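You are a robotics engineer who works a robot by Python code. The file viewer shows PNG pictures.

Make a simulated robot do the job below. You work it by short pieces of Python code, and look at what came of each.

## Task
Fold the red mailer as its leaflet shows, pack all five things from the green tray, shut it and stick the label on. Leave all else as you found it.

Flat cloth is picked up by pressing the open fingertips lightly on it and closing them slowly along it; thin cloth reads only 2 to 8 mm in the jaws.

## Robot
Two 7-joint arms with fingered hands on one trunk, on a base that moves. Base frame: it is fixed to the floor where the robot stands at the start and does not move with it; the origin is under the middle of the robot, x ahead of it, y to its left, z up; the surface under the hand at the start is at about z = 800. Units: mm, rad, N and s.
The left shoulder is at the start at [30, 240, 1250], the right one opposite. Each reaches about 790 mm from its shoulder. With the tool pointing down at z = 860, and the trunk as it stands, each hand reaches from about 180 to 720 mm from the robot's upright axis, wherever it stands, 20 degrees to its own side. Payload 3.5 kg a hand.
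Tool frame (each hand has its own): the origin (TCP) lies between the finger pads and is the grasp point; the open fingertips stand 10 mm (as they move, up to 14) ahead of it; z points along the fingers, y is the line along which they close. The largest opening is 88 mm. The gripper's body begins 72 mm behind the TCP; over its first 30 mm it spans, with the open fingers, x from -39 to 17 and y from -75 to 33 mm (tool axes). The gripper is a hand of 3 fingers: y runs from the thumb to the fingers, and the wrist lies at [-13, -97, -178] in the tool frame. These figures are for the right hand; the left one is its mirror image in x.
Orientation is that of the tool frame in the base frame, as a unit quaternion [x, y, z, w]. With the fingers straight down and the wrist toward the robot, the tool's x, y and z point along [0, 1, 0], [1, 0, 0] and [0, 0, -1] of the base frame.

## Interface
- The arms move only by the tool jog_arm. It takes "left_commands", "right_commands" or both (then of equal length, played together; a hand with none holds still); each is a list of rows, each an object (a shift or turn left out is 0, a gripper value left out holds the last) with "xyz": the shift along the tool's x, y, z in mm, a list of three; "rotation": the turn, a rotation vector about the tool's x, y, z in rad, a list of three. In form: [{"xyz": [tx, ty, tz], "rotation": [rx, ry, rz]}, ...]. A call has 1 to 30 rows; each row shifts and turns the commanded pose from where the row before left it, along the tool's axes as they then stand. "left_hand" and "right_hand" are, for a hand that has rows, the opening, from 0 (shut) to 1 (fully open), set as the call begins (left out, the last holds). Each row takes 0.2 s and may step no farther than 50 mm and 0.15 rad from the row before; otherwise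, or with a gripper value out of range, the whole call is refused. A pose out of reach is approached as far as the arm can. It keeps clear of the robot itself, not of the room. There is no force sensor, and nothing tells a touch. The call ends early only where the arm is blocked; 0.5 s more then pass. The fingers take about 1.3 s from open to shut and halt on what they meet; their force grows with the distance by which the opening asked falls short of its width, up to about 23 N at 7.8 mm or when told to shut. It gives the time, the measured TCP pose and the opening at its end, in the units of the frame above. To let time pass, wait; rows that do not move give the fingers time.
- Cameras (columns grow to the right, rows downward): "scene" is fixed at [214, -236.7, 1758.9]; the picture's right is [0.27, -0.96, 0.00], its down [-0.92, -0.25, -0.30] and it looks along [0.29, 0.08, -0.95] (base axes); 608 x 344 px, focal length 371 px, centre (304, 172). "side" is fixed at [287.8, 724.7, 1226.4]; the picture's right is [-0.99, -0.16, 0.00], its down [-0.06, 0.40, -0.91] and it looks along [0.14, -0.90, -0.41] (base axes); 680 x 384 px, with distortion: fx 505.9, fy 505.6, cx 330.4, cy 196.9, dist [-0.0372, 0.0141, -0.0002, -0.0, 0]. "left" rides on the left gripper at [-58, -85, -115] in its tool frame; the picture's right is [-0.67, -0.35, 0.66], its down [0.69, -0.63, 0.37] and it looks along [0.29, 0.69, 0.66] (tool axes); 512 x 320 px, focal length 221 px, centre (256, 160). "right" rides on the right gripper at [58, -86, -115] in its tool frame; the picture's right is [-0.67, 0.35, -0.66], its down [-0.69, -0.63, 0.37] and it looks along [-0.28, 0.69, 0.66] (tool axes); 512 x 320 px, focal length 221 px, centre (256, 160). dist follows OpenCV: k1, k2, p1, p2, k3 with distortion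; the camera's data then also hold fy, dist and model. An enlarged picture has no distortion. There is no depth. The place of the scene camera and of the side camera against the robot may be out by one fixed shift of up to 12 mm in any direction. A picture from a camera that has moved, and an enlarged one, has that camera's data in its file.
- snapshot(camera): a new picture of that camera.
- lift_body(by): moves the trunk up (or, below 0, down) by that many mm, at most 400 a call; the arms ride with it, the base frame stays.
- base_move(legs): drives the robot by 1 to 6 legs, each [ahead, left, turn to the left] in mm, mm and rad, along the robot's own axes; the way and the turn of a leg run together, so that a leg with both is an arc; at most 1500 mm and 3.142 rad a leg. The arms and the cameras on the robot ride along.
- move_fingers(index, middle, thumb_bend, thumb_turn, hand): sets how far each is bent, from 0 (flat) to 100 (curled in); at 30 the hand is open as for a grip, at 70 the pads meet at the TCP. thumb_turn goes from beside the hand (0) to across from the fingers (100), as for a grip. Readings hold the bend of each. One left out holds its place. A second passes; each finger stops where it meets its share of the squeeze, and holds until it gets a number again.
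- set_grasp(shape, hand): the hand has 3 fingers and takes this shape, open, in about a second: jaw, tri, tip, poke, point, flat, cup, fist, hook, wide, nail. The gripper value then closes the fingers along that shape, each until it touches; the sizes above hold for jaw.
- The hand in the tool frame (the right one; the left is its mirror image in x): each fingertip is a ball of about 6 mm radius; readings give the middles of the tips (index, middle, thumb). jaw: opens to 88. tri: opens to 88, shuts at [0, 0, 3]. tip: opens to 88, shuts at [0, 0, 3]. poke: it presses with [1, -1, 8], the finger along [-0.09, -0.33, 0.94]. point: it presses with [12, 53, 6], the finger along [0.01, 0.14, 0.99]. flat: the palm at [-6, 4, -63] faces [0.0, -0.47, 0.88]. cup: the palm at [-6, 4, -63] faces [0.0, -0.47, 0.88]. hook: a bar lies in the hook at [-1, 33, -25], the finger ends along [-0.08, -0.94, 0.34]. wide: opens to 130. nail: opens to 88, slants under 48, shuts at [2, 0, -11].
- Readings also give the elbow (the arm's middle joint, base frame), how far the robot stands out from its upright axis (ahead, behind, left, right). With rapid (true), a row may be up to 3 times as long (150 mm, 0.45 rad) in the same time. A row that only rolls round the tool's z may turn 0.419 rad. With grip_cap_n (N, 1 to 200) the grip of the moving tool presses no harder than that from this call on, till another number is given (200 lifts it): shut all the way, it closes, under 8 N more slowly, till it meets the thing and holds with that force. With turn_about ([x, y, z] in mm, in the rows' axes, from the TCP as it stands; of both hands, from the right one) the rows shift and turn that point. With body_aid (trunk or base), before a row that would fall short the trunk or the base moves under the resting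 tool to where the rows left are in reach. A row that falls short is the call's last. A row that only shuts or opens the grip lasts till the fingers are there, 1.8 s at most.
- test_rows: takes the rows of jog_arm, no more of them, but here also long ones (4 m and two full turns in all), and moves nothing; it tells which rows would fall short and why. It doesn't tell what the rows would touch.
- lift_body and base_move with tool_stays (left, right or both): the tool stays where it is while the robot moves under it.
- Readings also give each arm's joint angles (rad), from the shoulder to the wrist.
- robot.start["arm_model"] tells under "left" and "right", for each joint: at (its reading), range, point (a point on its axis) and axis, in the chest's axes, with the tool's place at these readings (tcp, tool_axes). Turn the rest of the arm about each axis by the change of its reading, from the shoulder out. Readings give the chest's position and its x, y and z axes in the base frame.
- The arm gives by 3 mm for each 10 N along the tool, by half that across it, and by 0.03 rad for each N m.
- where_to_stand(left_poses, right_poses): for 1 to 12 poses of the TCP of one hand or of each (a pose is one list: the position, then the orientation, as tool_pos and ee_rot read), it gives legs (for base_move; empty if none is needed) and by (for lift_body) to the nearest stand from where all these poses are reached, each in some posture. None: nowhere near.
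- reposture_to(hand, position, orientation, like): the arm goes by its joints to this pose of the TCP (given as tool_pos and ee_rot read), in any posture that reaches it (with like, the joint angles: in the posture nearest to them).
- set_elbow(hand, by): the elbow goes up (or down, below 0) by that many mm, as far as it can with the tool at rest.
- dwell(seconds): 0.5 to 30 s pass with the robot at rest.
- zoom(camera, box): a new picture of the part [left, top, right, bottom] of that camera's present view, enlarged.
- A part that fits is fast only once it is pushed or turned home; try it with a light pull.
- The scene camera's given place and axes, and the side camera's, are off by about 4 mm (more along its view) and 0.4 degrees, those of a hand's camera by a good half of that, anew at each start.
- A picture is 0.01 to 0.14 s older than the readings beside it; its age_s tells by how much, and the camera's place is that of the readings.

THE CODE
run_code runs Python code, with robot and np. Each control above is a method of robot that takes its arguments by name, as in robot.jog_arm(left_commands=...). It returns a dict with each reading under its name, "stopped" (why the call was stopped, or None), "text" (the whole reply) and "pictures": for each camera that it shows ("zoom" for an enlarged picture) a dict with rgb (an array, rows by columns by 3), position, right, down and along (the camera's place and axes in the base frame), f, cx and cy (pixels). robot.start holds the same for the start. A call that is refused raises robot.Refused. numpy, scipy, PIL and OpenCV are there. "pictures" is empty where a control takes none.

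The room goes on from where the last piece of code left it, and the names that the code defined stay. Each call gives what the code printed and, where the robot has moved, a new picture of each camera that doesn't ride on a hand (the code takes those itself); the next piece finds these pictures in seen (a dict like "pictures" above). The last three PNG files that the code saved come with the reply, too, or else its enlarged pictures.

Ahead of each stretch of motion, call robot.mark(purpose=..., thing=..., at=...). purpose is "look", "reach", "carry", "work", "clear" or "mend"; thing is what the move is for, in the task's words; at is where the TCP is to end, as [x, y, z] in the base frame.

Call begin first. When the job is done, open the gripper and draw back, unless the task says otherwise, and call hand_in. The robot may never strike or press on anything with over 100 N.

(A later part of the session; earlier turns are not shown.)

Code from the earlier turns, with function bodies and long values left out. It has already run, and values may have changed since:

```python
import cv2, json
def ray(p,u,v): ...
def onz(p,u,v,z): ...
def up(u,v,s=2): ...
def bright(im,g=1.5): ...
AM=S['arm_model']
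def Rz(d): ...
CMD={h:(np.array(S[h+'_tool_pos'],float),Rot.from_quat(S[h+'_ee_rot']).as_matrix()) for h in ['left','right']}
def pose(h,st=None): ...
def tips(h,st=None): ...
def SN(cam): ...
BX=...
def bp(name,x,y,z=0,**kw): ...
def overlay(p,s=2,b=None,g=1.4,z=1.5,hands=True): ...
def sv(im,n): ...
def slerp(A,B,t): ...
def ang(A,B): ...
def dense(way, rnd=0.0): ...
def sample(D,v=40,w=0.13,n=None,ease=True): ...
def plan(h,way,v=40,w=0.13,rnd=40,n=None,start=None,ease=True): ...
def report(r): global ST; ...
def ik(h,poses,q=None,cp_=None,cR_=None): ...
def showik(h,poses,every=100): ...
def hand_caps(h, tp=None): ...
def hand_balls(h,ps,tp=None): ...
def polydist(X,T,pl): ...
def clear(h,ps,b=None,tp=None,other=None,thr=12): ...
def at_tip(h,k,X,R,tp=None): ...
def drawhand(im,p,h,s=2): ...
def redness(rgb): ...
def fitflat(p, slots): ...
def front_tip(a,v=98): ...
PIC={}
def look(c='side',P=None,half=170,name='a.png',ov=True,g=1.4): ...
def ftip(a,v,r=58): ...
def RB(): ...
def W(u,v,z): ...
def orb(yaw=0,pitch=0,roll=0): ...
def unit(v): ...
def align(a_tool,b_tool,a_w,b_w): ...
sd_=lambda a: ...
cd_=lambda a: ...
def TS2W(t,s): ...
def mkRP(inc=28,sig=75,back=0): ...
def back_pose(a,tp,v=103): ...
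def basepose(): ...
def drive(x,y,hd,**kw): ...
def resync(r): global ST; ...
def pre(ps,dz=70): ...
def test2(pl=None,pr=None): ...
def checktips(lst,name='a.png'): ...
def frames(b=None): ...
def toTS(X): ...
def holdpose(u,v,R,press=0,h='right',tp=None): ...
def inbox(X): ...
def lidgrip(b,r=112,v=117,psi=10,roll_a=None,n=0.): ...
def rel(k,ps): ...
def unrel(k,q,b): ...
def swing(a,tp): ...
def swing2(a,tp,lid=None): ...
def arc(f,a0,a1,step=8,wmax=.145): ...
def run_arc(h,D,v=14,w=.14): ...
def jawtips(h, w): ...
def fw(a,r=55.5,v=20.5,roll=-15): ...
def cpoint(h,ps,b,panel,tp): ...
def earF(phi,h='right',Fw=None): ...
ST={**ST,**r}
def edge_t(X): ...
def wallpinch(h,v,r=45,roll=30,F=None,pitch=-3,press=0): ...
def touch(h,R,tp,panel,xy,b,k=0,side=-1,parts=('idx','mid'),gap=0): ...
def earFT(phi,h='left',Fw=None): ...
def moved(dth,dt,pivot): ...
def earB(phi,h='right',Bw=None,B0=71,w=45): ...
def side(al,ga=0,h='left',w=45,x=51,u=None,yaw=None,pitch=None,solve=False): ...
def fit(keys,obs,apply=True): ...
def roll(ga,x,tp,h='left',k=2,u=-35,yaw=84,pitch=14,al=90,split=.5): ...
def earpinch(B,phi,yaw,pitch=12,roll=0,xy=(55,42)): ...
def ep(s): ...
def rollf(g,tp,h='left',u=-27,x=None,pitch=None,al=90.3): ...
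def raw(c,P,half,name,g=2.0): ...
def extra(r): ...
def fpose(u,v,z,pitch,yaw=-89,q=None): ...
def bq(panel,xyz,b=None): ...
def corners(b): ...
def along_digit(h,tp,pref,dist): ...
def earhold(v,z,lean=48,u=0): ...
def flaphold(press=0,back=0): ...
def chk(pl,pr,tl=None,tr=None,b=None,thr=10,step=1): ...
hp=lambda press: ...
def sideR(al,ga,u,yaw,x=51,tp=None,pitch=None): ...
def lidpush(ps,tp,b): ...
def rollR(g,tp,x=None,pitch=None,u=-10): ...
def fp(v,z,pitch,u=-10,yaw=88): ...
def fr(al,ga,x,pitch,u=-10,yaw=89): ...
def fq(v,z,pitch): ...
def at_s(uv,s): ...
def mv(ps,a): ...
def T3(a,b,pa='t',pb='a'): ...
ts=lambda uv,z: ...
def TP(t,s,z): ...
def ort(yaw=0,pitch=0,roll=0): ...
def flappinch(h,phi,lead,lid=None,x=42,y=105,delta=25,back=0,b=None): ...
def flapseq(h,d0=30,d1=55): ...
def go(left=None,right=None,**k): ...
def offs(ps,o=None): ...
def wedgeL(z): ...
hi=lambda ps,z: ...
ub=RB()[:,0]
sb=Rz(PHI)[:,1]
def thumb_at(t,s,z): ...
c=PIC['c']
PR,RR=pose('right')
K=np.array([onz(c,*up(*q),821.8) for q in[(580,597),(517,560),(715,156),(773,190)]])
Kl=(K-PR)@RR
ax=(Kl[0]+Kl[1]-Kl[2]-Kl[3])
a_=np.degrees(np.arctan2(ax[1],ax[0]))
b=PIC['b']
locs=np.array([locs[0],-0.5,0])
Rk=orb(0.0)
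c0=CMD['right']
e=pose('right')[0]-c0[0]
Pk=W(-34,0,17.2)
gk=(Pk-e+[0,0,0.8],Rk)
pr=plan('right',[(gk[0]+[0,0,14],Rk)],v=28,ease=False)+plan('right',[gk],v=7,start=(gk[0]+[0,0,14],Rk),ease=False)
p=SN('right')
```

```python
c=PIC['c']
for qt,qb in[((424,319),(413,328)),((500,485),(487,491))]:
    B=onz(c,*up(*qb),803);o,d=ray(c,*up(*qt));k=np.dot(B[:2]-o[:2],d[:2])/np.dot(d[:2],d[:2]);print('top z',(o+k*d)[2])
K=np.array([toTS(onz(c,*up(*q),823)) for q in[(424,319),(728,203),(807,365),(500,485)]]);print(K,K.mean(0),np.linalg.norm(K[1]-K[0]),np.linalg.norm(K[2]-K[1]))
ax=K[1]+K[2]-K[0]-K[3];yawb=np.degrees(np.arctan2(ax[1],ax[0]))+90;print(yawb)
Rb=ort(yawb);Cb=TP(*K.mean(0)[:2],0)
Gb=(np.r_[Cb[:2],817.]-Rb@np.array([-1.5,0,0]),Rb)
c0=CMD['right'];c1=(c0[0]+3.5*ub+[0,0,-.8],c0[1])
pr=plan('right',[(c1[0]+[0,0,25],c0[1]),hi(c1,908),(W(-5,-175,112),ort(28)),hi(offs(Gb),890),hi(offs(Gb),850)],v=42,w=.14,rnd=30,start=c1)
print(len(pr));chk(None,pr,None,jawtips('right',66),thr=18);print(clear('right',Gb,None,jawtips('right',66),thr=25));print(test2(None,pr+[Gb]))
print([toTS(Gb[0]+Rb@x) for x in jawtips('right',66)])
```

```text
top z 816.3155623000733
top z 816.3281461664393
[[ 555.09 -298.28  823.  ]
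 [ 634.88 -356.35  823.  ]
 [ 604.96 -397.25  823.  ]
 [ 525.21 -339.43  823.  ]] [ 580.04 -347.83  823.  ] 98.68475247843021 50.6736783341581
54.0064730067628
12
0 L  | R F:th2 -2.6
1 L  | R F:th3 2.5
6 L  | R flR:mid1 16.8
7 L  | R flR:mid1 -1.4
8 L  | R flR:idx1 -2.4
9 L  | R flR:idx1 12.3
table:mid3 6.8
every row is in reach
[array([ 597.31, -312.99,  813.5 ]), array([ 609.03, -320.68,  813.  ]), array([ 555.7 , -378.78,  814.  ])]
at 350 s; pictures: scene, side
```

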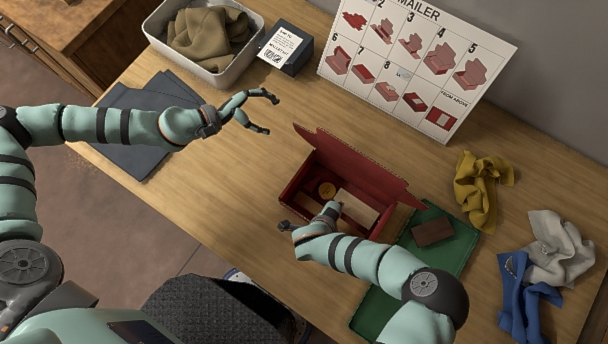

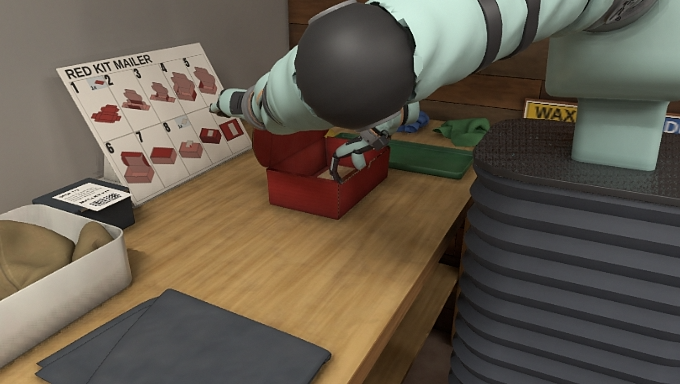

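```python
K=np.array([toTS(onz(c,*up(*q),817)) for q in[(424,319),(728,203),(807,365),(500,485)]]);print(K.mean(0))
Cb=TP(*K.mean(0)[:2],0)
Gb=(np.r_[Cb[:2],813.8]-Rb@np.array([-1.5,0,0]),Rb);print(inbox(Gb[0]))
pr=plan('right',[(c1[0]+[0,0,25],c0[1]),hi((c1[0]+4*ub,c1[1]),908),(W(-15,-200,110),ort(30)),(W(45,-258,78),ort(50)),hi(offs(Gb),852),hi(offs(Gb),840)],v=42,w=.14,rnd=40,start=c1)
print(len(pr));chk(None,pr[:3],None,jawtips('right',35),thr=14);chk(None,pr[3:],None,jawtips('right',66),thr=22);print(test2(None,pr+[Gb]))
```

```text
[ 581.93 -349.06  817.  ]
[  84.09 -237.88   13.8 ]
12
0 L  | R F:th1 7.4
every row is in reach
at 350 s; pictures: scene, side
```

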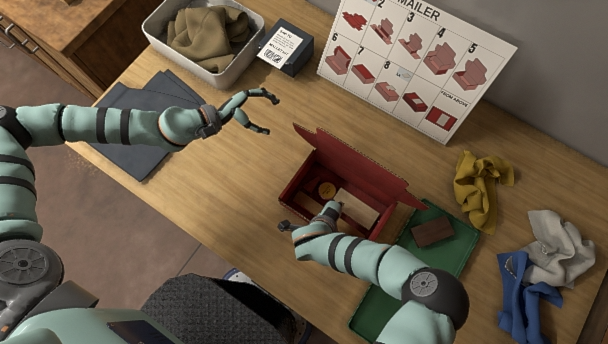

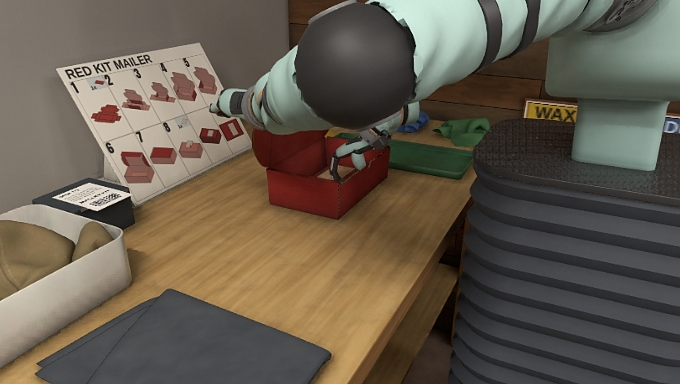

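```python
robot.mark(purpose='carry',thing='long stick',at=(pose('right')[0]+3.5*ub).tolist())
r=go(right=[c1],quiet=True)
robot.mark(purpose='clear',thing='long stick',at=pose('right')[0].tolist())
r=go(right=[c1],rh=35/88,quiet=True);print(ST['right_width'],inbox(pose('right')[0]))
robot.mark(purpose='reach',thing='dark block',at=Gb[0].tolist())
r=go(right=pr[:3],quiet=True)
gb=(Gb[0]+[1.6,1.6,-0.3],Rb)
r=go(right=pr[3:]+plan('right',[gb],v=12,start=pr[-1],ease=False),rh=66/88)
print(toTS(pose('right')[0]),[toTS(x) for x in tips('right')])
look('scene',[BX['x'],BX['y'],830],170,'a.png',ov=False)
raw('right',pose('right')[0],130,'b.png',g=1.8)
```

```text
35.0 [-33.01  -0.34  16.9 ]
left pos [ 553.8  -67.3 1017.1] err [0.65 0.8  2.8 ] rot [-0.008, -0.003, -0.004] w 57.7 bend [44.0, 44.0, 44.0, 99.0] elbow [331.4, 345.9, 1164.3]
right pos [ 442.7 -511.4  813.7] err [-1.82 -0.86  0.2 ] rot [0.0, 0.004, -0.001] w 66.1 bend [40.0, 40.0, 40.0, 99.0] elbow [175.1, -529.3, 1202.5]
t 356.6 chest [-4.0, -66.0, 1230.3]
[ 580.28 -347.55  813.7 ] [array([ 599.27, -313.64,  809.87]), array([ 610.71, -320.85,  811.03]), array([ 556.79, -379.8 ,  812.04])]
at 357 s; pictures: scene, side, a.png, b.png
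```

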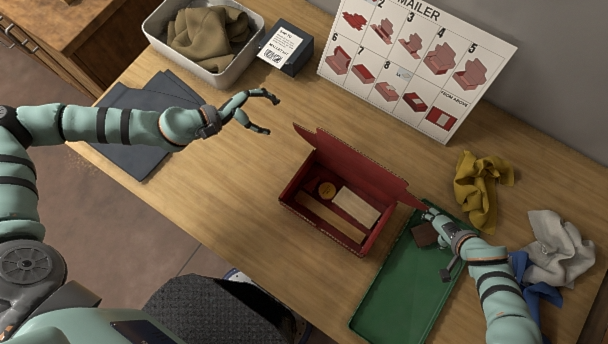

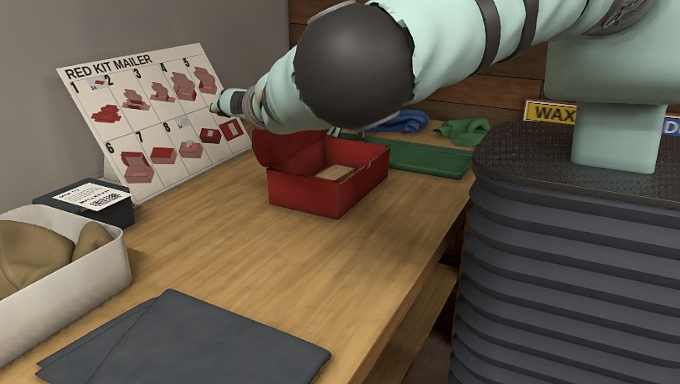

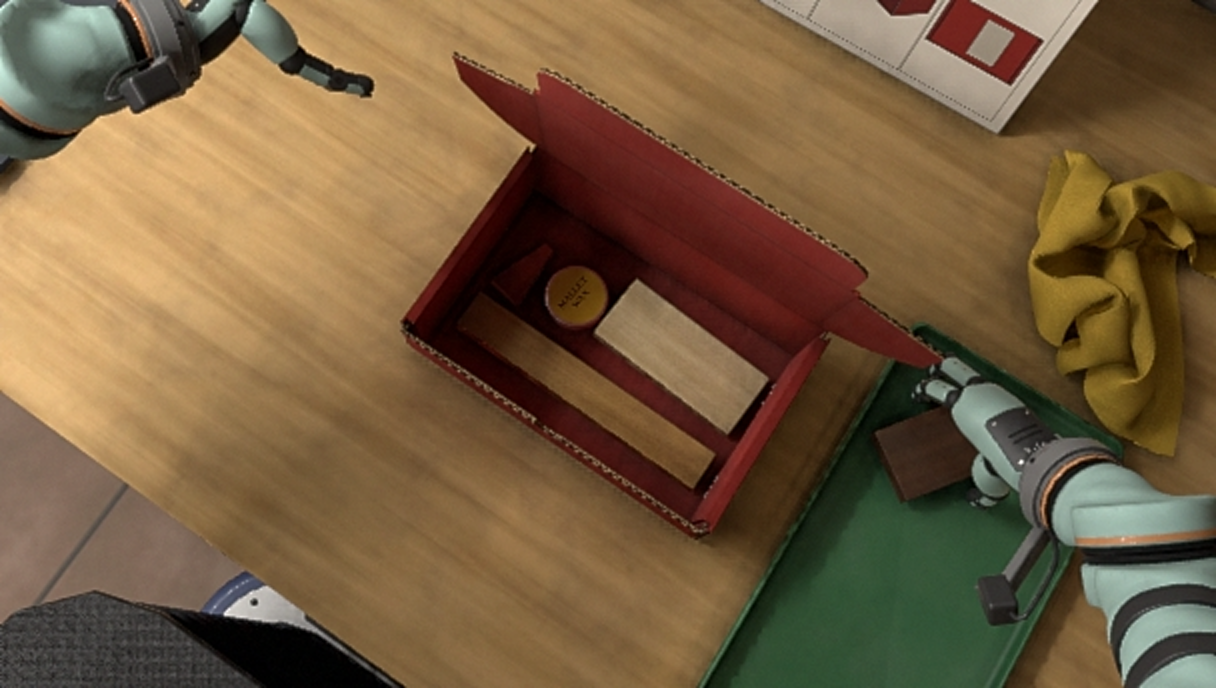

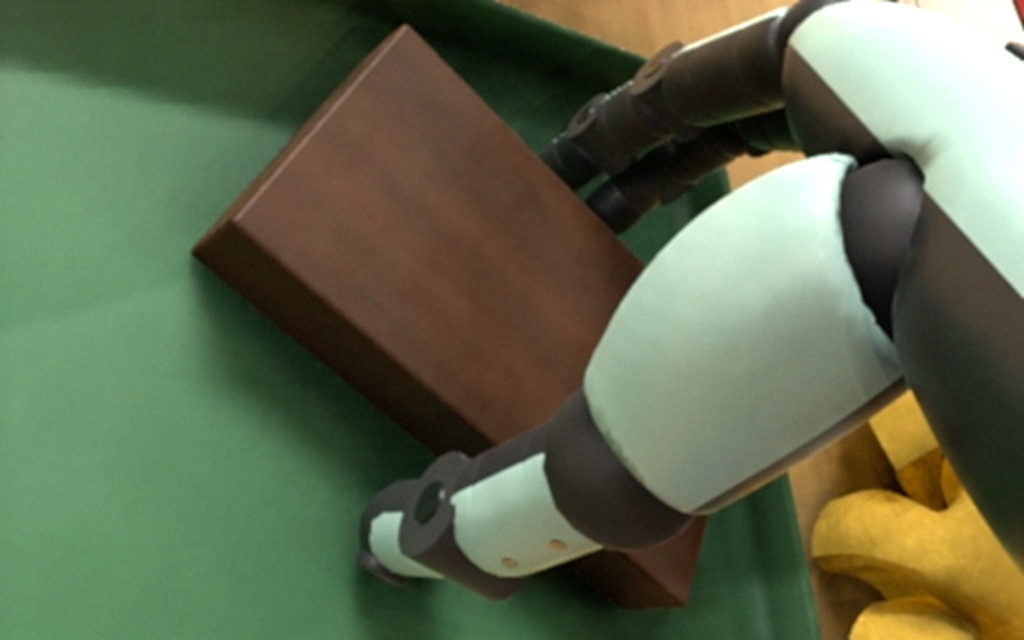

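```python
a=PIC['a'];Kp=np.array([inbox(onz(a,*up(*q),817)) for q in[(638,278),(770,379),(727,434),(594,333)]]);print(Kp,Kp.mean(0))
Ks=np.array([inbox(onz(a,*up(*q),821.8)) for q in[(482,291),(715,454),(693,490),(458,324)]]);print('stick',Ks)
robot.mark(purpose='reach',thing='dark block',at=pose('right')[0].tolist())
r=go(right=[CMD['right']],rh=0,grip_cap_n=12)
raw('right',pose('right')[0],130,'b.png',g=1.8)
PR,RR=pose('right')
Pb=W(22,-48,13.8+14+.8);gb=(Pb+[1.2,1.4,0.6],orb(-1.5));c0=CMD['right']
pr=plan('right',[hi(c0,850),(W(40,-262,85),ort(48)),(W(-15,-205,112),ort(25)),hi((W(0,-70,0),gb[1]),912),(gb[0]-4*ub+[0,0,45],gb[1]),(gb[0]+[0,0,14],gb[1])],v=36,w=.13,rnd=30)
pr+=plan('right',[gb],v=7,start=pr[-1],ease=False)
print(len(pr));chk(None,pr,None,None,thr=16);print(test2(None,pr))
for P,R in pr: print(inbox(P),inbox(P+R@[50,26,11]),inbox(P+R@[50,-26,11]),inbox(P+R@[-50,26,11]))
```

```text
[[  58.07   11.88   17.  ]
 [  49.07 -107.42   17.  ]
 [  -2.42 -102.92   17.  ]
 [   4.84   15.55   17.  ]] [ 27.39 -45.73  17.  ]
stick [[ -16.92   99.96   21.8 ]
 [ -20.36 -103.16   21.8 ]
 [ -50.46 -103.83   21.8 ]
 [ -47.21  100.05   21.8 ]]
left pos [ 553.6  -67.2 1017.2] err [0.45 0.9  2.9 ] rot [-0.008, -0.003, -0.004] w 57.7 bend [44.0, 44.0, 44.0, 99.0] elbow [331.4, 345.9, 1164.3]
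right pos [ 443.2 -510.9  814.7] err [-1.32 -0.36  1.2 ] rot [0.001, 0.002, -0.001] w 47.5 bend [49.0, 48.0, 48.0, 100.0] elbow [170.5, -533.2, 1200.7]
t 357.9 chest [-4.1, -66.0, 1230.3]
16
10 L  | R lid:mid1 8.4
11 L  | R B:mid2 8.5; lid:mid1 3.2
12 L  | R B:mid1 3.4; lid:mid1 3.1
13 L  | R B:mid1 3.1; lid:mid1 3.8
14 L  | R B:mid1 2.8; lid:mid1 5.8
15 L  | R B:mid1 2.6; lid:mid1 8.1
every row is in reach
[  84.95 -235.91   33.82] [  58.75 -186.02   22.82] [  29.06 -228.7    22.82] [ 140.84 -243.12   22.82]
[  69.6  -244.82   61.54] [  45.2  -194.02   50.54] [  14.   -235.62   50.54] [ 125.2  -254.02   50.54]
[  43.99 -254.16   80.93] [  23.54 -201.64   69.93] [ -10.75 -240.73   69.93] [  98.72 -267.59   69.93]
[  22.25 -243.44   93.68] [   8.37 -188.82   82.68] [ -30.43 -223.43   82.68] [  74.94 -263.44   82.68]
[   5.42 -226.16  101.98] [  -1.69 -170.26   90.98] [ -44.43 -199.88   90.98] [  55.27 -252.45   90.98]
[  -7.96 -206.03  108.85] [  -8.2  -149.67   97.85] [ -54.23 -173.86   97.85] [  38.31 -238.2    97.85]
[ -11.91 -178.18  111.95] [  -5.27 -122.22  100.95] [ -53.91 -140.6   100.95] [  30.09 -215.76  100.95]
[  -8.29 -144.57  112.  ] [  5.05 -89.81 101.  ] [ -45.45 -102.2   101.  ] [  28.88 -186.93  101.  ]
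[  -4.54 -110.9   112.  ] [ 15.27 -58.14 101.  ] [-36.35 -64.37 101.  ] [  27.26 -157.42  101.  ]
[  0.58 -77.82 108.58] [ 26.11 -27.57  97.58] [-25.89 -28.07  97.58] [  27.06 -127.57   97.58]
[ 11.91 -54.93  87.61] [39.21 -5.63 76.61] [-12.77  -4.27  76.61] [  36.59 -105.59   76.61]
[ 20.93 -46.28  56.64] [48.23  3.02 45.64] [-3.75  4.38 45.64] [ 45.62 -96.94  45.64]
[ 22.67 -46.28  43.2 ] [49.97  3.02 32.2 ] [-2.01  4.38 32.2 ] [ 47.35 -96.94  32.2 ]
[ 22.67 -46.28  38.53] [49.97  3.02 27.53] [-2.01  4.38 27.53] [ 47.35 -96.94  27.53]
[ 22.67 -46.28  33.87] [49.97  3.02 22.87] [-2.01  4.38 22.87] [ 47.35 -96.94  22.87]
[ 22.67 -46.28  29.2 ] [49.97  3.02 18.2 ] [-2.01  4.38 18.2 ] [ 47.35 -96.94  18.2 ]
at 358 s; pictures: scene, side, b.png
```

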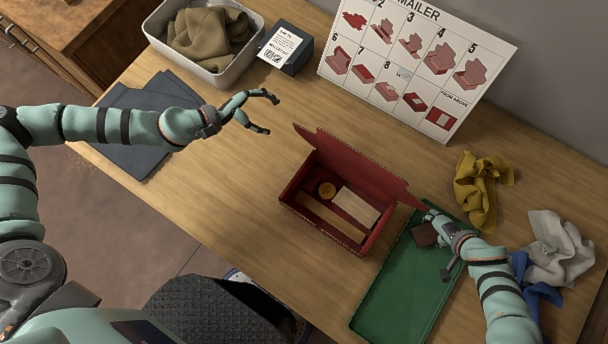

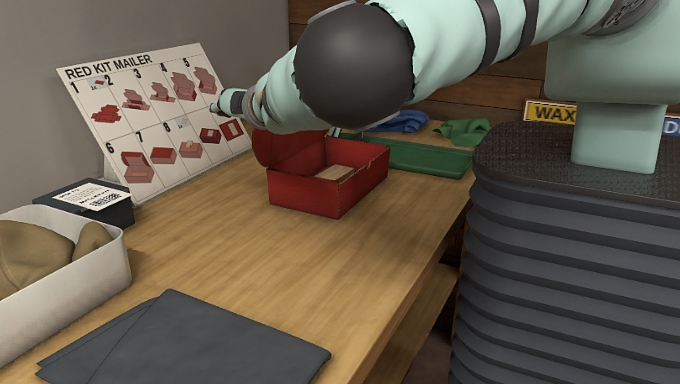

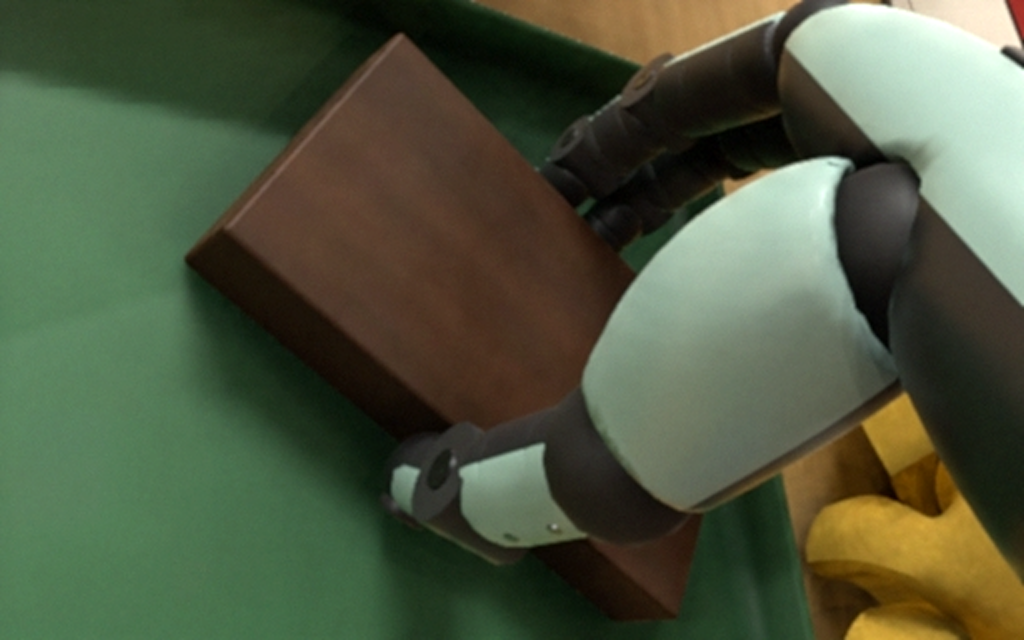

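```python
Pb=W(21.5,-43,14.7+14);gb=(Pb+[1.2,1.4,0.6],orb(-2.5));c0=CMD['right']
pr=plan('right',[hi(c0,850),(W(40,-262,85),ort(48)),(W(-15,-205,112),ort(25)),hi((W(2,-42,0),gb[1]),914),(gb[0]-5*ub+[0,0,45],gb[1]),(gb[0]+[0,0,14],gb[1])],v=36,w=.13,rnd=28)
pr+=plan('right',[gb],v=7,start=pr[-1],ease=False)
for P,R in pr[8:13]: print(inbox(P),inbox(P+R@[-50,26,11]))
robot.mark(purpose='carry',thing='dark block',at=Pb.tolist())
r=go(right=pr)
print(inbox(pose('right')[0]))
look('scene',[BX['x'],BX['y'],830],170,'a.png',ov=False)
raw('right',pose('right')[0],170,'b.png',g=1.8)
```

```text
[ -3.69 -96.58 113.33] [  28.29 -142.98  102.33]
[  0.18 -61.55 113.18] [  27.   -111.11  102.18]
[ 10.68 -41.59  91.21] [ 34.48 -92.68  80.21]
[ 19.92 -41.28  57.23] [ 43.71 -92.37  46.23]
[ 22.17 -41.28  43.3 ] [ 45.96 -92.37  32.3 ]
left pos [ 553.   -66.3 1016.8] err [-0.15  1.8   2.5 ] rot [-0.008, -0.003, -0.004] w 57.7 bend [44.0, 44.0, 44.0, 99.0] elbow [329.4, 350.8, 1165.3]
right pos [ 448.1 -308.5  831.4] err [-1.66 -2.37  2.1 ] rot [-0.002, 0.003, 0.002] w 46.2 bend [49.0, 49.0, 49.0, 100.0] elbow [240.8, -451.4, 1217.6]
t 362.3 chest [-6.2, -64.6, 1228.9]
[ 21.39 -44.07  31.4 ]
at 362 s; pictures: scene, side, a.png, b.png
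```

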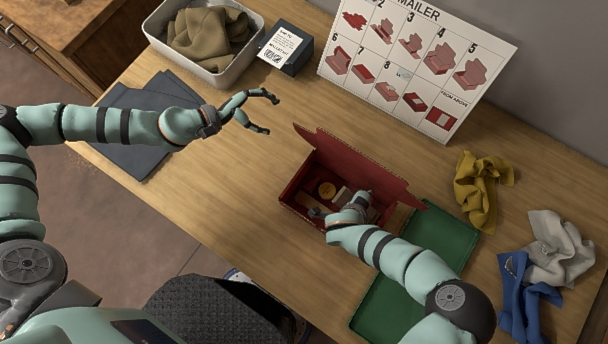

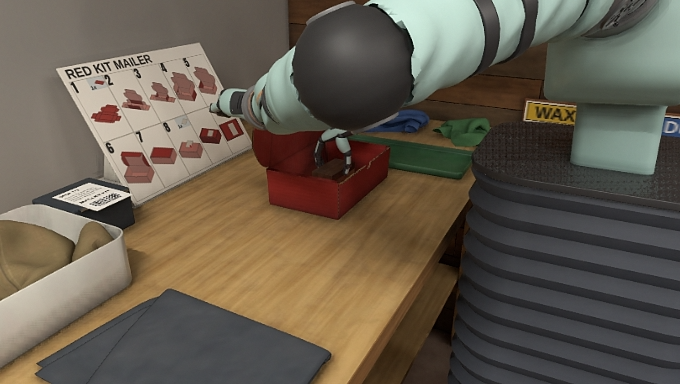

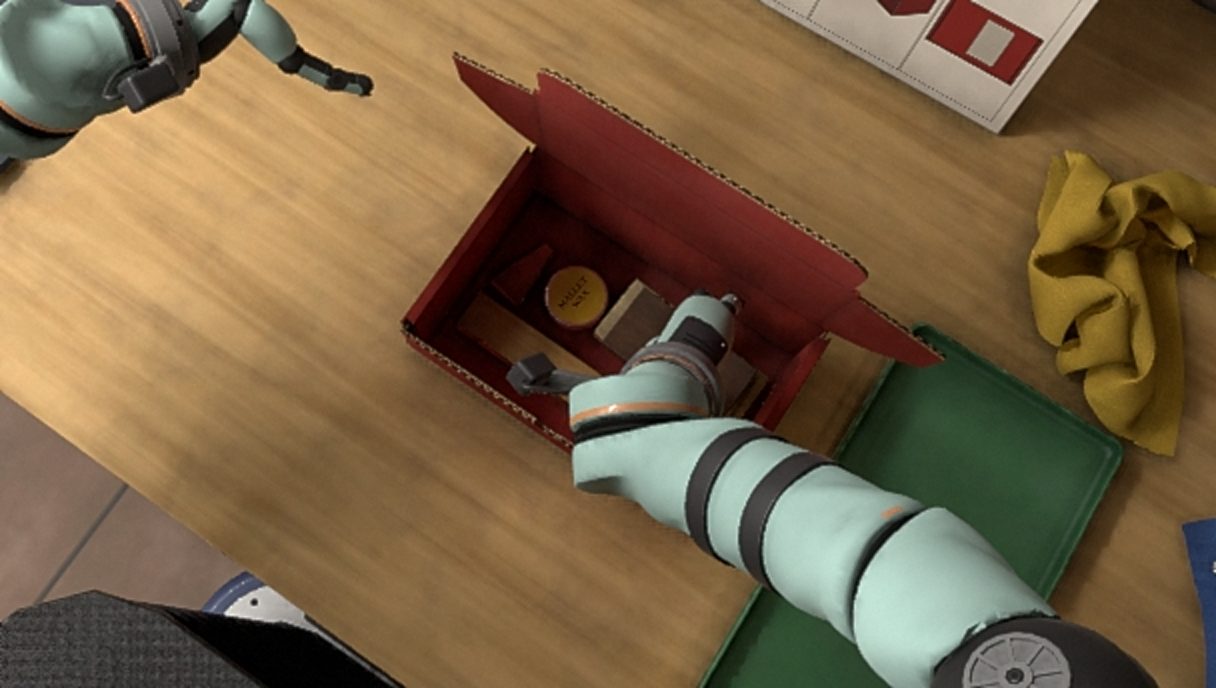

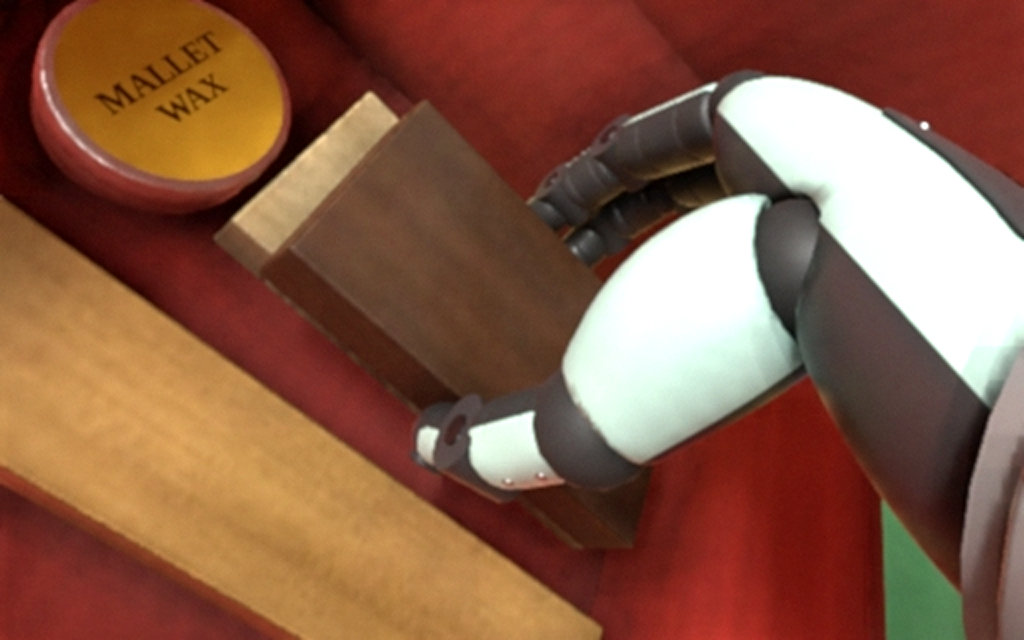

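```python
look('left',None,None,'a.png',g=1.3)
def flseq(h,x=45,y=105,d0=30,d1=55,l1=53):
    L0=BX['lid'];S=[]
    for phi,lead,lid,de in[(0,20,L0,d0),(6,18,L0+3,d0),(20,12,L0+3,d0),(35,5,L0+1,d0),(50,-3,L0,d0),(65,-11,L0,d0),(80,-19,L0,d0),(96,-27,L0,d0),(97,-27,20,d0+5),(97,-27,30,d0+11),(97,-27,40,d0+18),(96,-26,l1,d1+3)]:
        S.append((flappinch(h,phi,lead,lid=lid,x=x,y=y,delta=de),dict(lid=lid,flL=phi,flR=phi)))
    return S
SL=flseq('left');SR=flseq('right')
for (a,b),(c,_) in zip(SL,SR):
    print(b['flL'],round(b['lid']),inbox(a[0]),'|',clear('left',a,b,jawtips('left',3),other=('right',c,jawtips('right',3)),thr=12),'|',clear('right',c,b,jawtips('right',3),thr=-2))
print(np.array(AM['left']['range']))
for q,e,w_,er in ik('left',[s[0] for s in SL]):print(q,e.round(),round(er,4))
```

```text
0 10 [ 67.27 159.53 179.75] | flL:mid3 -1.9 | 
6 13 [ 57.01 159.23 178.06] | flL:mid3 -1.7 | 
20 13 [ 46.22 156.62 176.17] | flL:mid3 -1.1 | 
35 11 [ 39.23 151.02 175.85] | flL:mid3 -0.5 | 
50 10 [ 32.22 142.9  175.49] | flL:idx3 -0.4 | 
65 10 [ 25.79 132.79 174.71] | flL:idx3 -0.9 | 
80 10 [ 22.14 121.36 174.26] | flL:idx3 -1.6 | 
96 10 [ 21.58 108.57 174.2 ] | flL:idx3 -2.4 | flR:idx3 -2.4
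97 20 [  5.8  107.72 163.07] | flL:idx3 -2.6 | flR:idx3 -2.6
97 30 [ -8.42 107.66 148.94] | flL:idx3 -2.8 | flR:idx3 -2.8
97 40 [-19.98 107.59 132.61] | flL:idx3 -2.9 | flR:idx3 -2.9
96 53 [-30.54 108.25 108.78] | flL:idx3 -3.0 | flR:idx3 -3.0
[[-1.15  2.97]
 [-0.4   2.57]
 [-2.57  2.57]
 [ 0.03  2.51]
 [-2.86  2.86]
 [-2.86  2.86]
 [-3.    3.  ]]
[ 0.84  1.   -1.16  1.84 -0.11 -0.56  2.84] [ 361.  290. 1121.] 0.0
[ 0.73  0.96 -1.08  1.89 -0.18 -0.69  2.87] [ 345.  294. 1096.] 0.0001
[ 0.64  0.89 -1.02  1.96 -0.14 -0.93  2.89] [ 331.  287. 1069.] 0.0002
[ 0.59  0.79 -0.97  2.01 -0.05 -1.18  2.91] [ 320.  270. 1043.] 0.0002
[ 0.54  0.66 -0.92  2.02 -0.03 -1.38  2.92] [ 305.  247. 1015.] 0.0002
[ 0.48  0.52 -0.88  2.01 -0.07 -1.55  2.94] [283. 216. 987.] 0.0002
[ 0.44  0.36 -0.85  1.96 -0.15 -1.67  2.95] [260. 180. 966.] 0.0002
[ 0.41  0.18 -0.8   1.87 -0.27 -1.77  2.97] [232. 134. 951.] 0.0003
[ 0.31  0.14 -0.82  1.84 -0.5  -1.67  3.  ] [202. 136. 940.] 0.0003
[ 0.19  0.08 -0.8   1.78 -0.77 -1.52  3.  ] [163. 134. 930.] 0.0004
[ 0.04 -0.05 -0.7   1.7  -1.13 -1.28  3.  ] [109. 115. 927.] 0.0009
[-0.09 -0.2  -0.58  1.58 -1.53 -1.1   3.  ] [ 55.  78. 938.] 0.1321
at 362 s; pictures: a.png
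```

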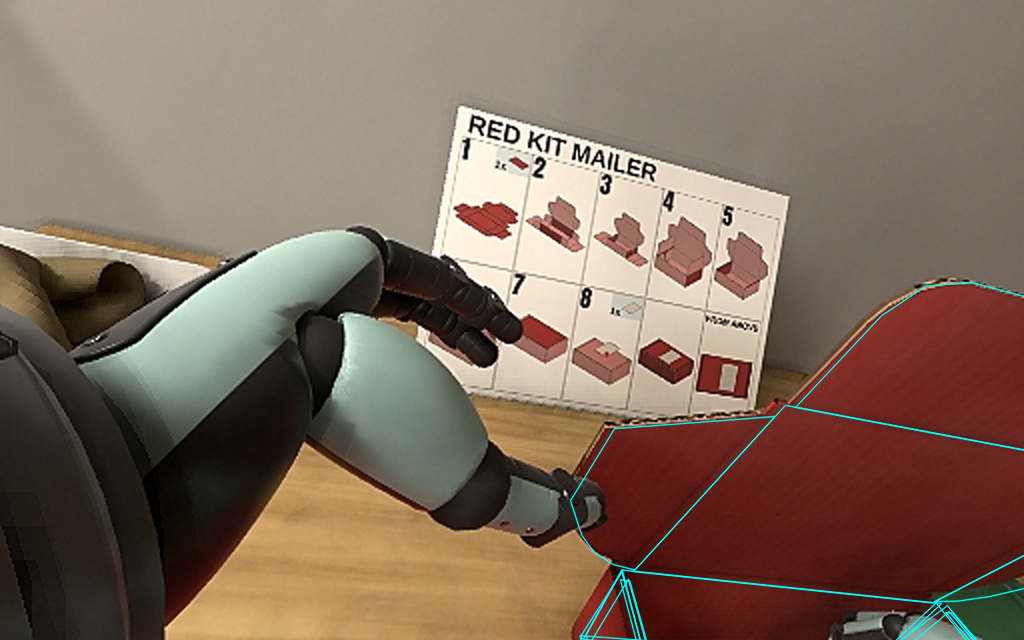

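```python
def flp(h,phi,lead,lid=None,x=45,y=105,delta=30,back=0):
    P,R=flappinch(h,phi,lead,lid=lid,x=x,y=y,delta=delta,back=back)
    return (P,R@Rz(180))
def flseq2(h,x=45,y=105,d0=30,d1=58,l1=56,lead0=20,lag=-20):
    L0=BX['lid'];S=[]
    for phi,lid,de in[(0,L0,d0),(6,L0+3,d0),(20,L0+3,d0),(35,L0+1,d0),(50,L0,d0),(65,L0,d0),(80,L0,d0),(96,L0,d0),(97,20,d0+(d1-d0)*.22),(97,30,d0+(d1-d0)*.44),(97,42,d0+(d1-d0)*.7),(96,l1,d1)]:
        S.append((flp(h,phi,lead0+(lag-lead0)*phi/97,lid=lid,x=x,y=y,delta=de),dict(lid=lid,flL=phi,flR=phi)))
    return S
SL=flseq2('left');SR=flseq2('right')
for (a,b),(c,_) in zip(SL,SR):
    print(b['flL'],round(b['lid']),inbox(a[0]),'|',clear('left',a,b,jawtips('left',3),other=('right',c,jawtips('right',3)),thr=20),'|',clear('right',c,b,jawtips('right',3),thr=-2))
for h,S in(('left',SL),('right',SR)):
    pre=flp(h,0,20,back=60)
    way=plan(h,[pre],v=40,w=.13) if h=='left' else plan(h,[hi(CMD[h],915),(W(0,-190,170),ort(70)),pre],v=40,w=.13)
    print(h,len(way),np.degrees(ang(CMD[h][1],pre[1])))
    o=ik(h,way+[s[0] for s in S])
    for q,e,w_,er in o[:len(way):4]+o[len(way):]:print(q,e.round(),round(er,4))
```

```text
0 10 [ 67.27 159.53 179.75] | flL:mid3 -2.5 | flR:mid3 -2.5
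6 13 [ 57.02 159.24 178.07] | flL:mid3 -2.2 | flR:mid3 -2.2
20 13 [ 46.22 156.63 176.18] | flL:mid3 -1.5 | 
35 11 [ 39.21 151.01 175.85] | flL:mid3 -0.8 | 
50 10 [ 32.16 142.83 175.48] | flL:idx3 -0.3 | 
65 10 [ 25.7  132.66 174.7 ] | flL:idx3 -0.5 | 
80 10 [ 22.04 121.16 174.25] | flL:idx3 -0.9 | 
96 10 [ 21.49 108.3  174.19] | flL:idx3 -1.3 | 
97 20 [  5.75 107.47 163.1 ] | flL:idx3 -1.5 | 
97 30 [ -8.47 107.43 148.97] | flL:idx3 -1.7 | 
97 42 [-21.99 107.38 129.08] | flL:idx3 -1.8 | 
96 56 [-32.22 108.11 102.87] | F:idx1 13.3; flL:idx3 -2.0; sL:idx3 18.4; iL:idx3 18.7 | 
left 26 180.0
[ 0.73  1.22 -1.05  1.97 -0.22 -0.43  2.85] [ 332.  346. 1152.] 0.0
[ 0.34  0.85 -0.45  1.78 -1.15  0.2   2.68] [ 272.  320. 1036.] 0.0
[ 0.34  0.57 -0.16  1.54 -1.16  0.86  1.75] [263. 260. 990.] 0.0001
[ 0.49  0.58 -0.19  1.3  -1.16  1.31  1.08] [ 301.  242. 1010.] 0.0
[ 0.68  0.64 -0.33  1.09 -1.27  1.69  0.5 ] [ 344.  229. 1048.] 0.0
[ 0.84  0.69 -0.51  0.98 -1.43  1.93 -0.03] [ 374.  218. 1087.] 0.0
[ 0.95  0.75 -0.65  1.03 -1.59  1.98 -0.41] [ 389.  217. 1116.] 0.0
[ 1.02  0.6  -0.7   0.87 -1.64  1.92 -0.47] [ 396.  167. 1112.] 0.0006
[ 0.91  0.64 -0.62  1.08 -1.63  1.77 -0.33] [ 382.  195. 1092.] 0.0004
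[ 0.76  0.67 -0.52  1.3  -1.63  1.58 -0.09] [ 359.  221. 1065.] 0.0005
[ 0.65  0.66 -0.45  1.46 -1.67  1.41  0.16] [ 338.  235. 1044.] 0.0003
[ 0.56  0.64 -0.41  1.62 -1.75  1.23  0.41] [ 317.  243. 1025.] 0.0004
[ 0.47  0.61 -0.4   1.76 -1.89  1.06  0.66] [ 295.  247. 1007.] 0.0006
[ 0.41  0.56 -0.42  1.86 -2.12  0.93  0.95] [278. 242. 992.] 0.0008
[ 0.37  0.48 -0.44  1.94 -2.44  0.88  1.25] [259. 226. 975.] 0.0008
[ 0.29  0.46 -0.46  1.99 -2.52  0.81  1.24] [237. 232. 965.] 0.0
[ 0.22  0.45 -0.48  2.   -2.55  0.72  1.19] [214. 238. 957.] 0.0001
[ 0.14  0.44 -0.52  1.99 -2.56  0.58  1.13] [189. 244. 951.] 0.0002
[ 0.08  0.44 -0.58  1.93 -2.53  0.37  1.05] [171. 250. 948.] 0.0004
right 27 168.30991152050828
[ 1.58  0.57 -2.06  1.68  0.96 -1.09  2.37] [ 243. -450. 1235.] 0.0
[ 1.75  0.9  -2.11  1.92  0.81 -0.73  1.9 ] [ 189. -512. 1308.] 0.0001
[ 1.93  1.02 -2.42  1.86  0.62 -0.    1.28] [ 154. -526. 1354.] 0.0001
[ 1.94  1.1  -2.5   1.73  0.29  0.49  0.85] [ 132. -541. 1356.] 0.0
[ 1.82  1.18 -2.38  1.6   0.11  0.83  0.31] [ 116. -560. 1332.] 0.0
[ 1.67  1.17 -2.24  1.4  -0.08  1.22 -0.23] [ 119. -566. 1301.] 0.0
[ 1.54  1.07 -2.12  1.09 -0.35  1.67 -0.78] [ 142. -558. 1266.] 0.0
[ 1.46  0.85 -2.05  0.84 -0.41  1.8  -0.96] [ 185. -524. 1225.] 0.0006
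[ 1.47  0.96 -2.03  1.05 -0.32  1.57 -0.9 ] [ 164. -543. 1240.] 0.0003
[ 1.46  1.07 -2.01  1.27 -0.16  1.3  -0.81] [ 137. -562. 1250.] 0.0002
[ 1.45  1.15 -1.99  1.45 -0.01  1.06 -0.72] [ 117. -573. 1256.] 0.0001
[ 1.42  1.22 -1.94  1.62  0.17  0.81 -0.69] [  98. -583. 1257.] 0.0003
[ 1.32  1.27 -1.82  1.77  0.39  0.54 -0.74] [  78. -591. 1246.] 0.0
[ 1.11  1.29 -1.56  1.9   0.68  0.26 -0.88] [  57. -597. 1216.] 0.0
[ 0.63  1.15 -0.95  1.99  0.92 -0.17 -1.04] [  17. -586. 1126.] 0.0006
[ 0.46  1.07 -0.81  2.04  0.78 -0.24 -1.06] [  -7. -574. 1091.] 0.0006
[ 0.33  1.01 -0.74  2.05  0.65 -0.24 -1.11] [ -29. -560. 1065.] 0.0002
[ 0.2   0.92 -0.69  2.04  0.51 -0.19 -1.19] [ -52. -539. 1037.] 0.0002
[ 0.1   0.82 -0.67  1.97  0.35 -0.09 -1.31] [ -72. -514. 1011.] 0.0002
at 362 s; pictures: none, as the robot has not moved
```

```python
c0=CMD['right'];c1=(c0[0]+[0,0,-2.4],c0[1])
LEAD=24
preR=flp('right',0,LEAD,back=48);preL=flp('left',0,LEAD,back=48)
pr=plan('right',[(c1[0]-3*ub+[0,0,28],c0[1]),hi((c1[0]-16*ub,c0[1]),912),(W(-15,-150,160),ort(45)),(W(10,-235,205),slerp(ort(100),preR[1],.5)),preR],v=42,w=.14,rnd=35,start=c1)
cl=CMD['left']
for sg in(1,-1):
    mid=((cl[0]+preL[0])/2,slerp(cl[1]@Rz(90*sg),preL[1]@Rz(-90*sg),.5))
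    pl=plan('left',[mid,preL],v=40,w=.14,rnd=0,n=len(pr))
    o=ik('left',pl);print(sg,o[-1][0],o[-1][3],inbox(mid[0]+mid[1]@[13,-97,-178]))
    print(test2(pl,None))
print(len(pr),len(pl));print(test2(None,pr))
chk(None,pr[:3],None,jawtips('right',60),thr=14);chk(None,pr[3:],None,jawtips('right',50),thr=20)
```

```text
1 [ 0.9   0.74 -0.61  1.12 -1.59  1.86 -0.31] 0.0003961035474022602 [-19.92 400.28 205.16]
every row is in reach
-1 [ 1.26  0.84 -1.4   0.87  2.86 -1.94  3.  ] 0.9759180552475963 [-28.07 300.6  373.41]
left hand would fall short: row 19, 20, 21, 22, 23, 24 (row 19: joint 5, 7 at its end (1 is at the shoulder); short by 1.0 mm and 0.07 rad; another posture of the arm reaches the last pose; with body_aid the robot looks for a place from which the rows are in reach)
25 25
every row is in reach
0 L  | R B:mid2 7.8; lid:mid1 4.9
1 L  | R lid:mid1 8.3
2 L  | R lid:mid1 11.1
0 L  | R lid:mid1 15.6
1 L  | R lid:mid1 18.1
at 362 s; pictures: scene, side
```

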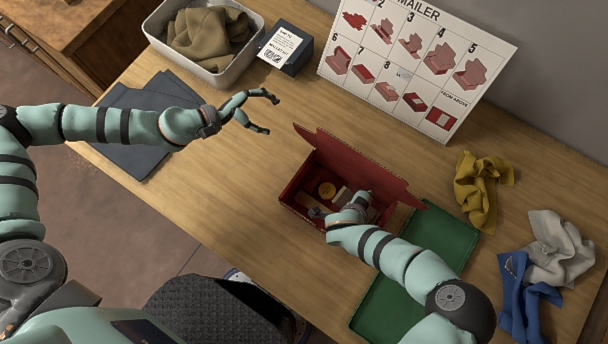

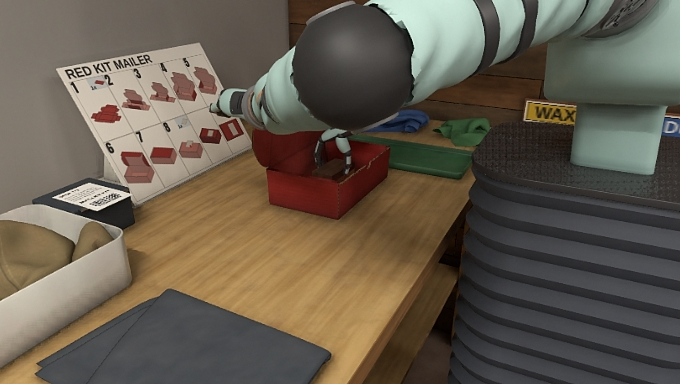

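```python
sg=1;mid=((cl[0]+preL[0])/2,slerp(cl[1]@Rz(90*sg),preL[1]@Rz(-90*sg),.5))
pl=plan('left',[mid,preL],v=40,w=.14,rnd=0,n=len(pr))
chk(pl,None,jawtips('left',58),None,thr=20)
robot.mark(purpose='carry',thing='dark block',at=(pose('right')[0]+[0,0,-2.4]).tolist())
r=go(right=[c1],quiet=True)
robot.mark(purpose='clear',thing='dark block',at=pose('right')[0].tolist())
r=go(right=[c1],rh=59/88,quiet=True);print(ST['right_width'],inbox(pose('right')[0]))
robot.mark(purpose='reach',thing="lid's side flaps",at=preR[0].tolist())
r=go(left=pl[:3],right=pr[:3],quiet=True)
r=go(left=pl[3:],right=pr[3:],lh=34/88,rh=34/88)
print(ST['left_joint angles'],ST['right_joint angles'])
look('scene',[BX['x'],BX['y'],860],190,'a.png',ov=True)
look('left',None,None,'b.png',g=1.3);look('right',None,None,'c.png',g=1.3)
```

```text
59.2 [ 20.78 -43.23  27.8 ]
left pos [ 553.3  -87.8 1002.3] err [0.45 1.52 0.78] rot [-0.005, 0.0, -0.003] w 33.3 bend [55.0, 55.0, 55.0, 100.0] elbow [384.7, 229.3, 1118.8]
right pos [ 421.4 -463.7 1003. ] err [-0.38 -1.86  1.48] rot [0.002, 0.007, -0.004] w 33.8 bend [55.0, 55.0, 55.0, 100.0] elbow [130.2, -568.0, 1245.8]
t 370.8 chest [-5.0, -65.9, 1230.9]
[0.929, 0.799, -0.71, 1.136, -1.463, 1.796, -0.318] [1.414, 1.086, -1.868, 1.087, -0.511, 1.67, -0.81]
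at 371 s; pictures: scene, side, a.png, b.png, c.png
```

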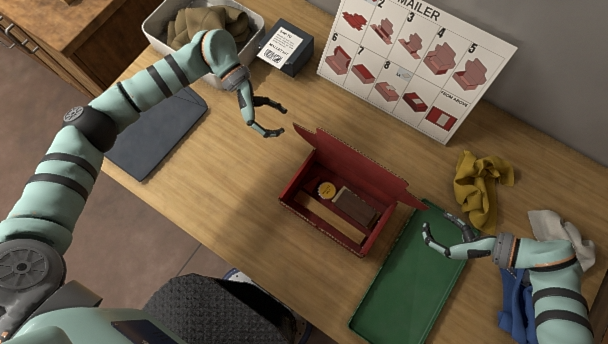

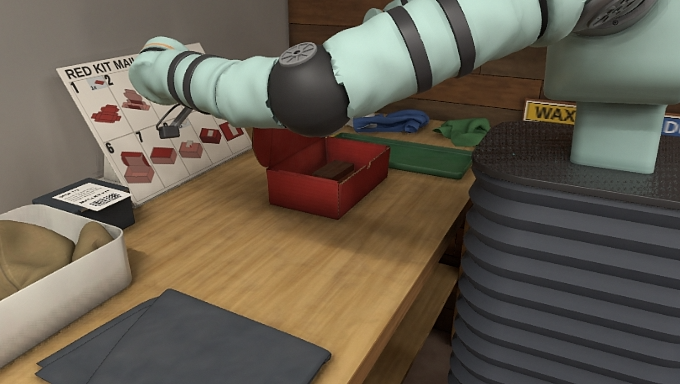

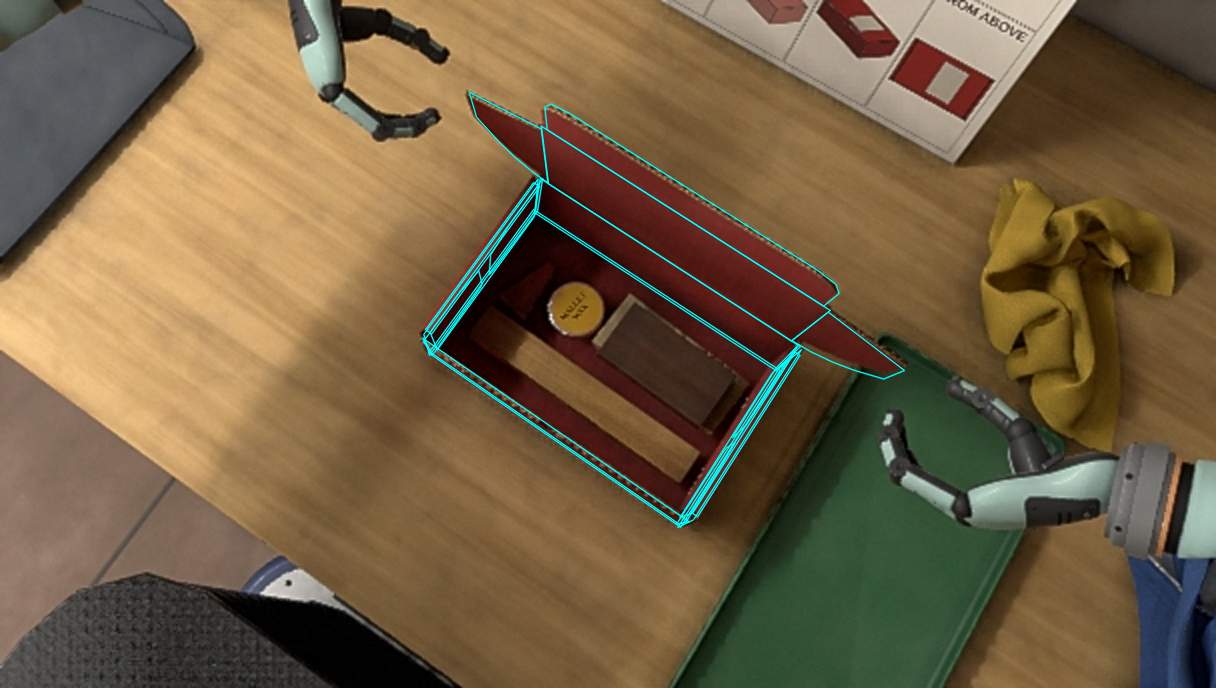

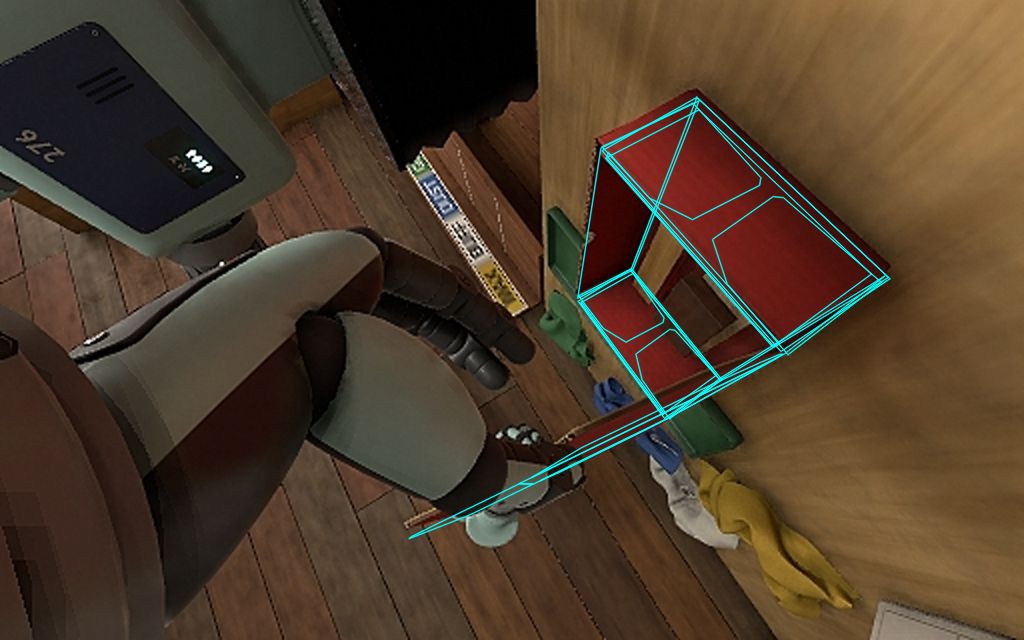

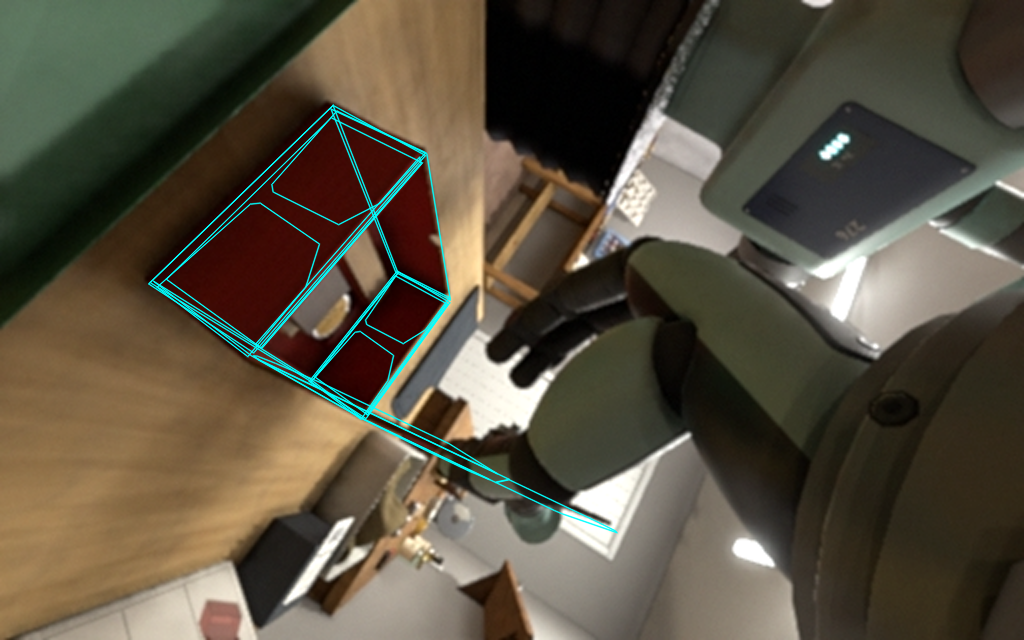

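```python
look('left',bp('flL',30,-60),110,'b.png',g=1.5);look('right',bp('flR',30,60),110,'c.png',g=2.2)
look('scene',bp('lid',100,0),130,'a.png',ov=False)
```

```text
at 371 s; pictures: b.png, c.png, a.png
```

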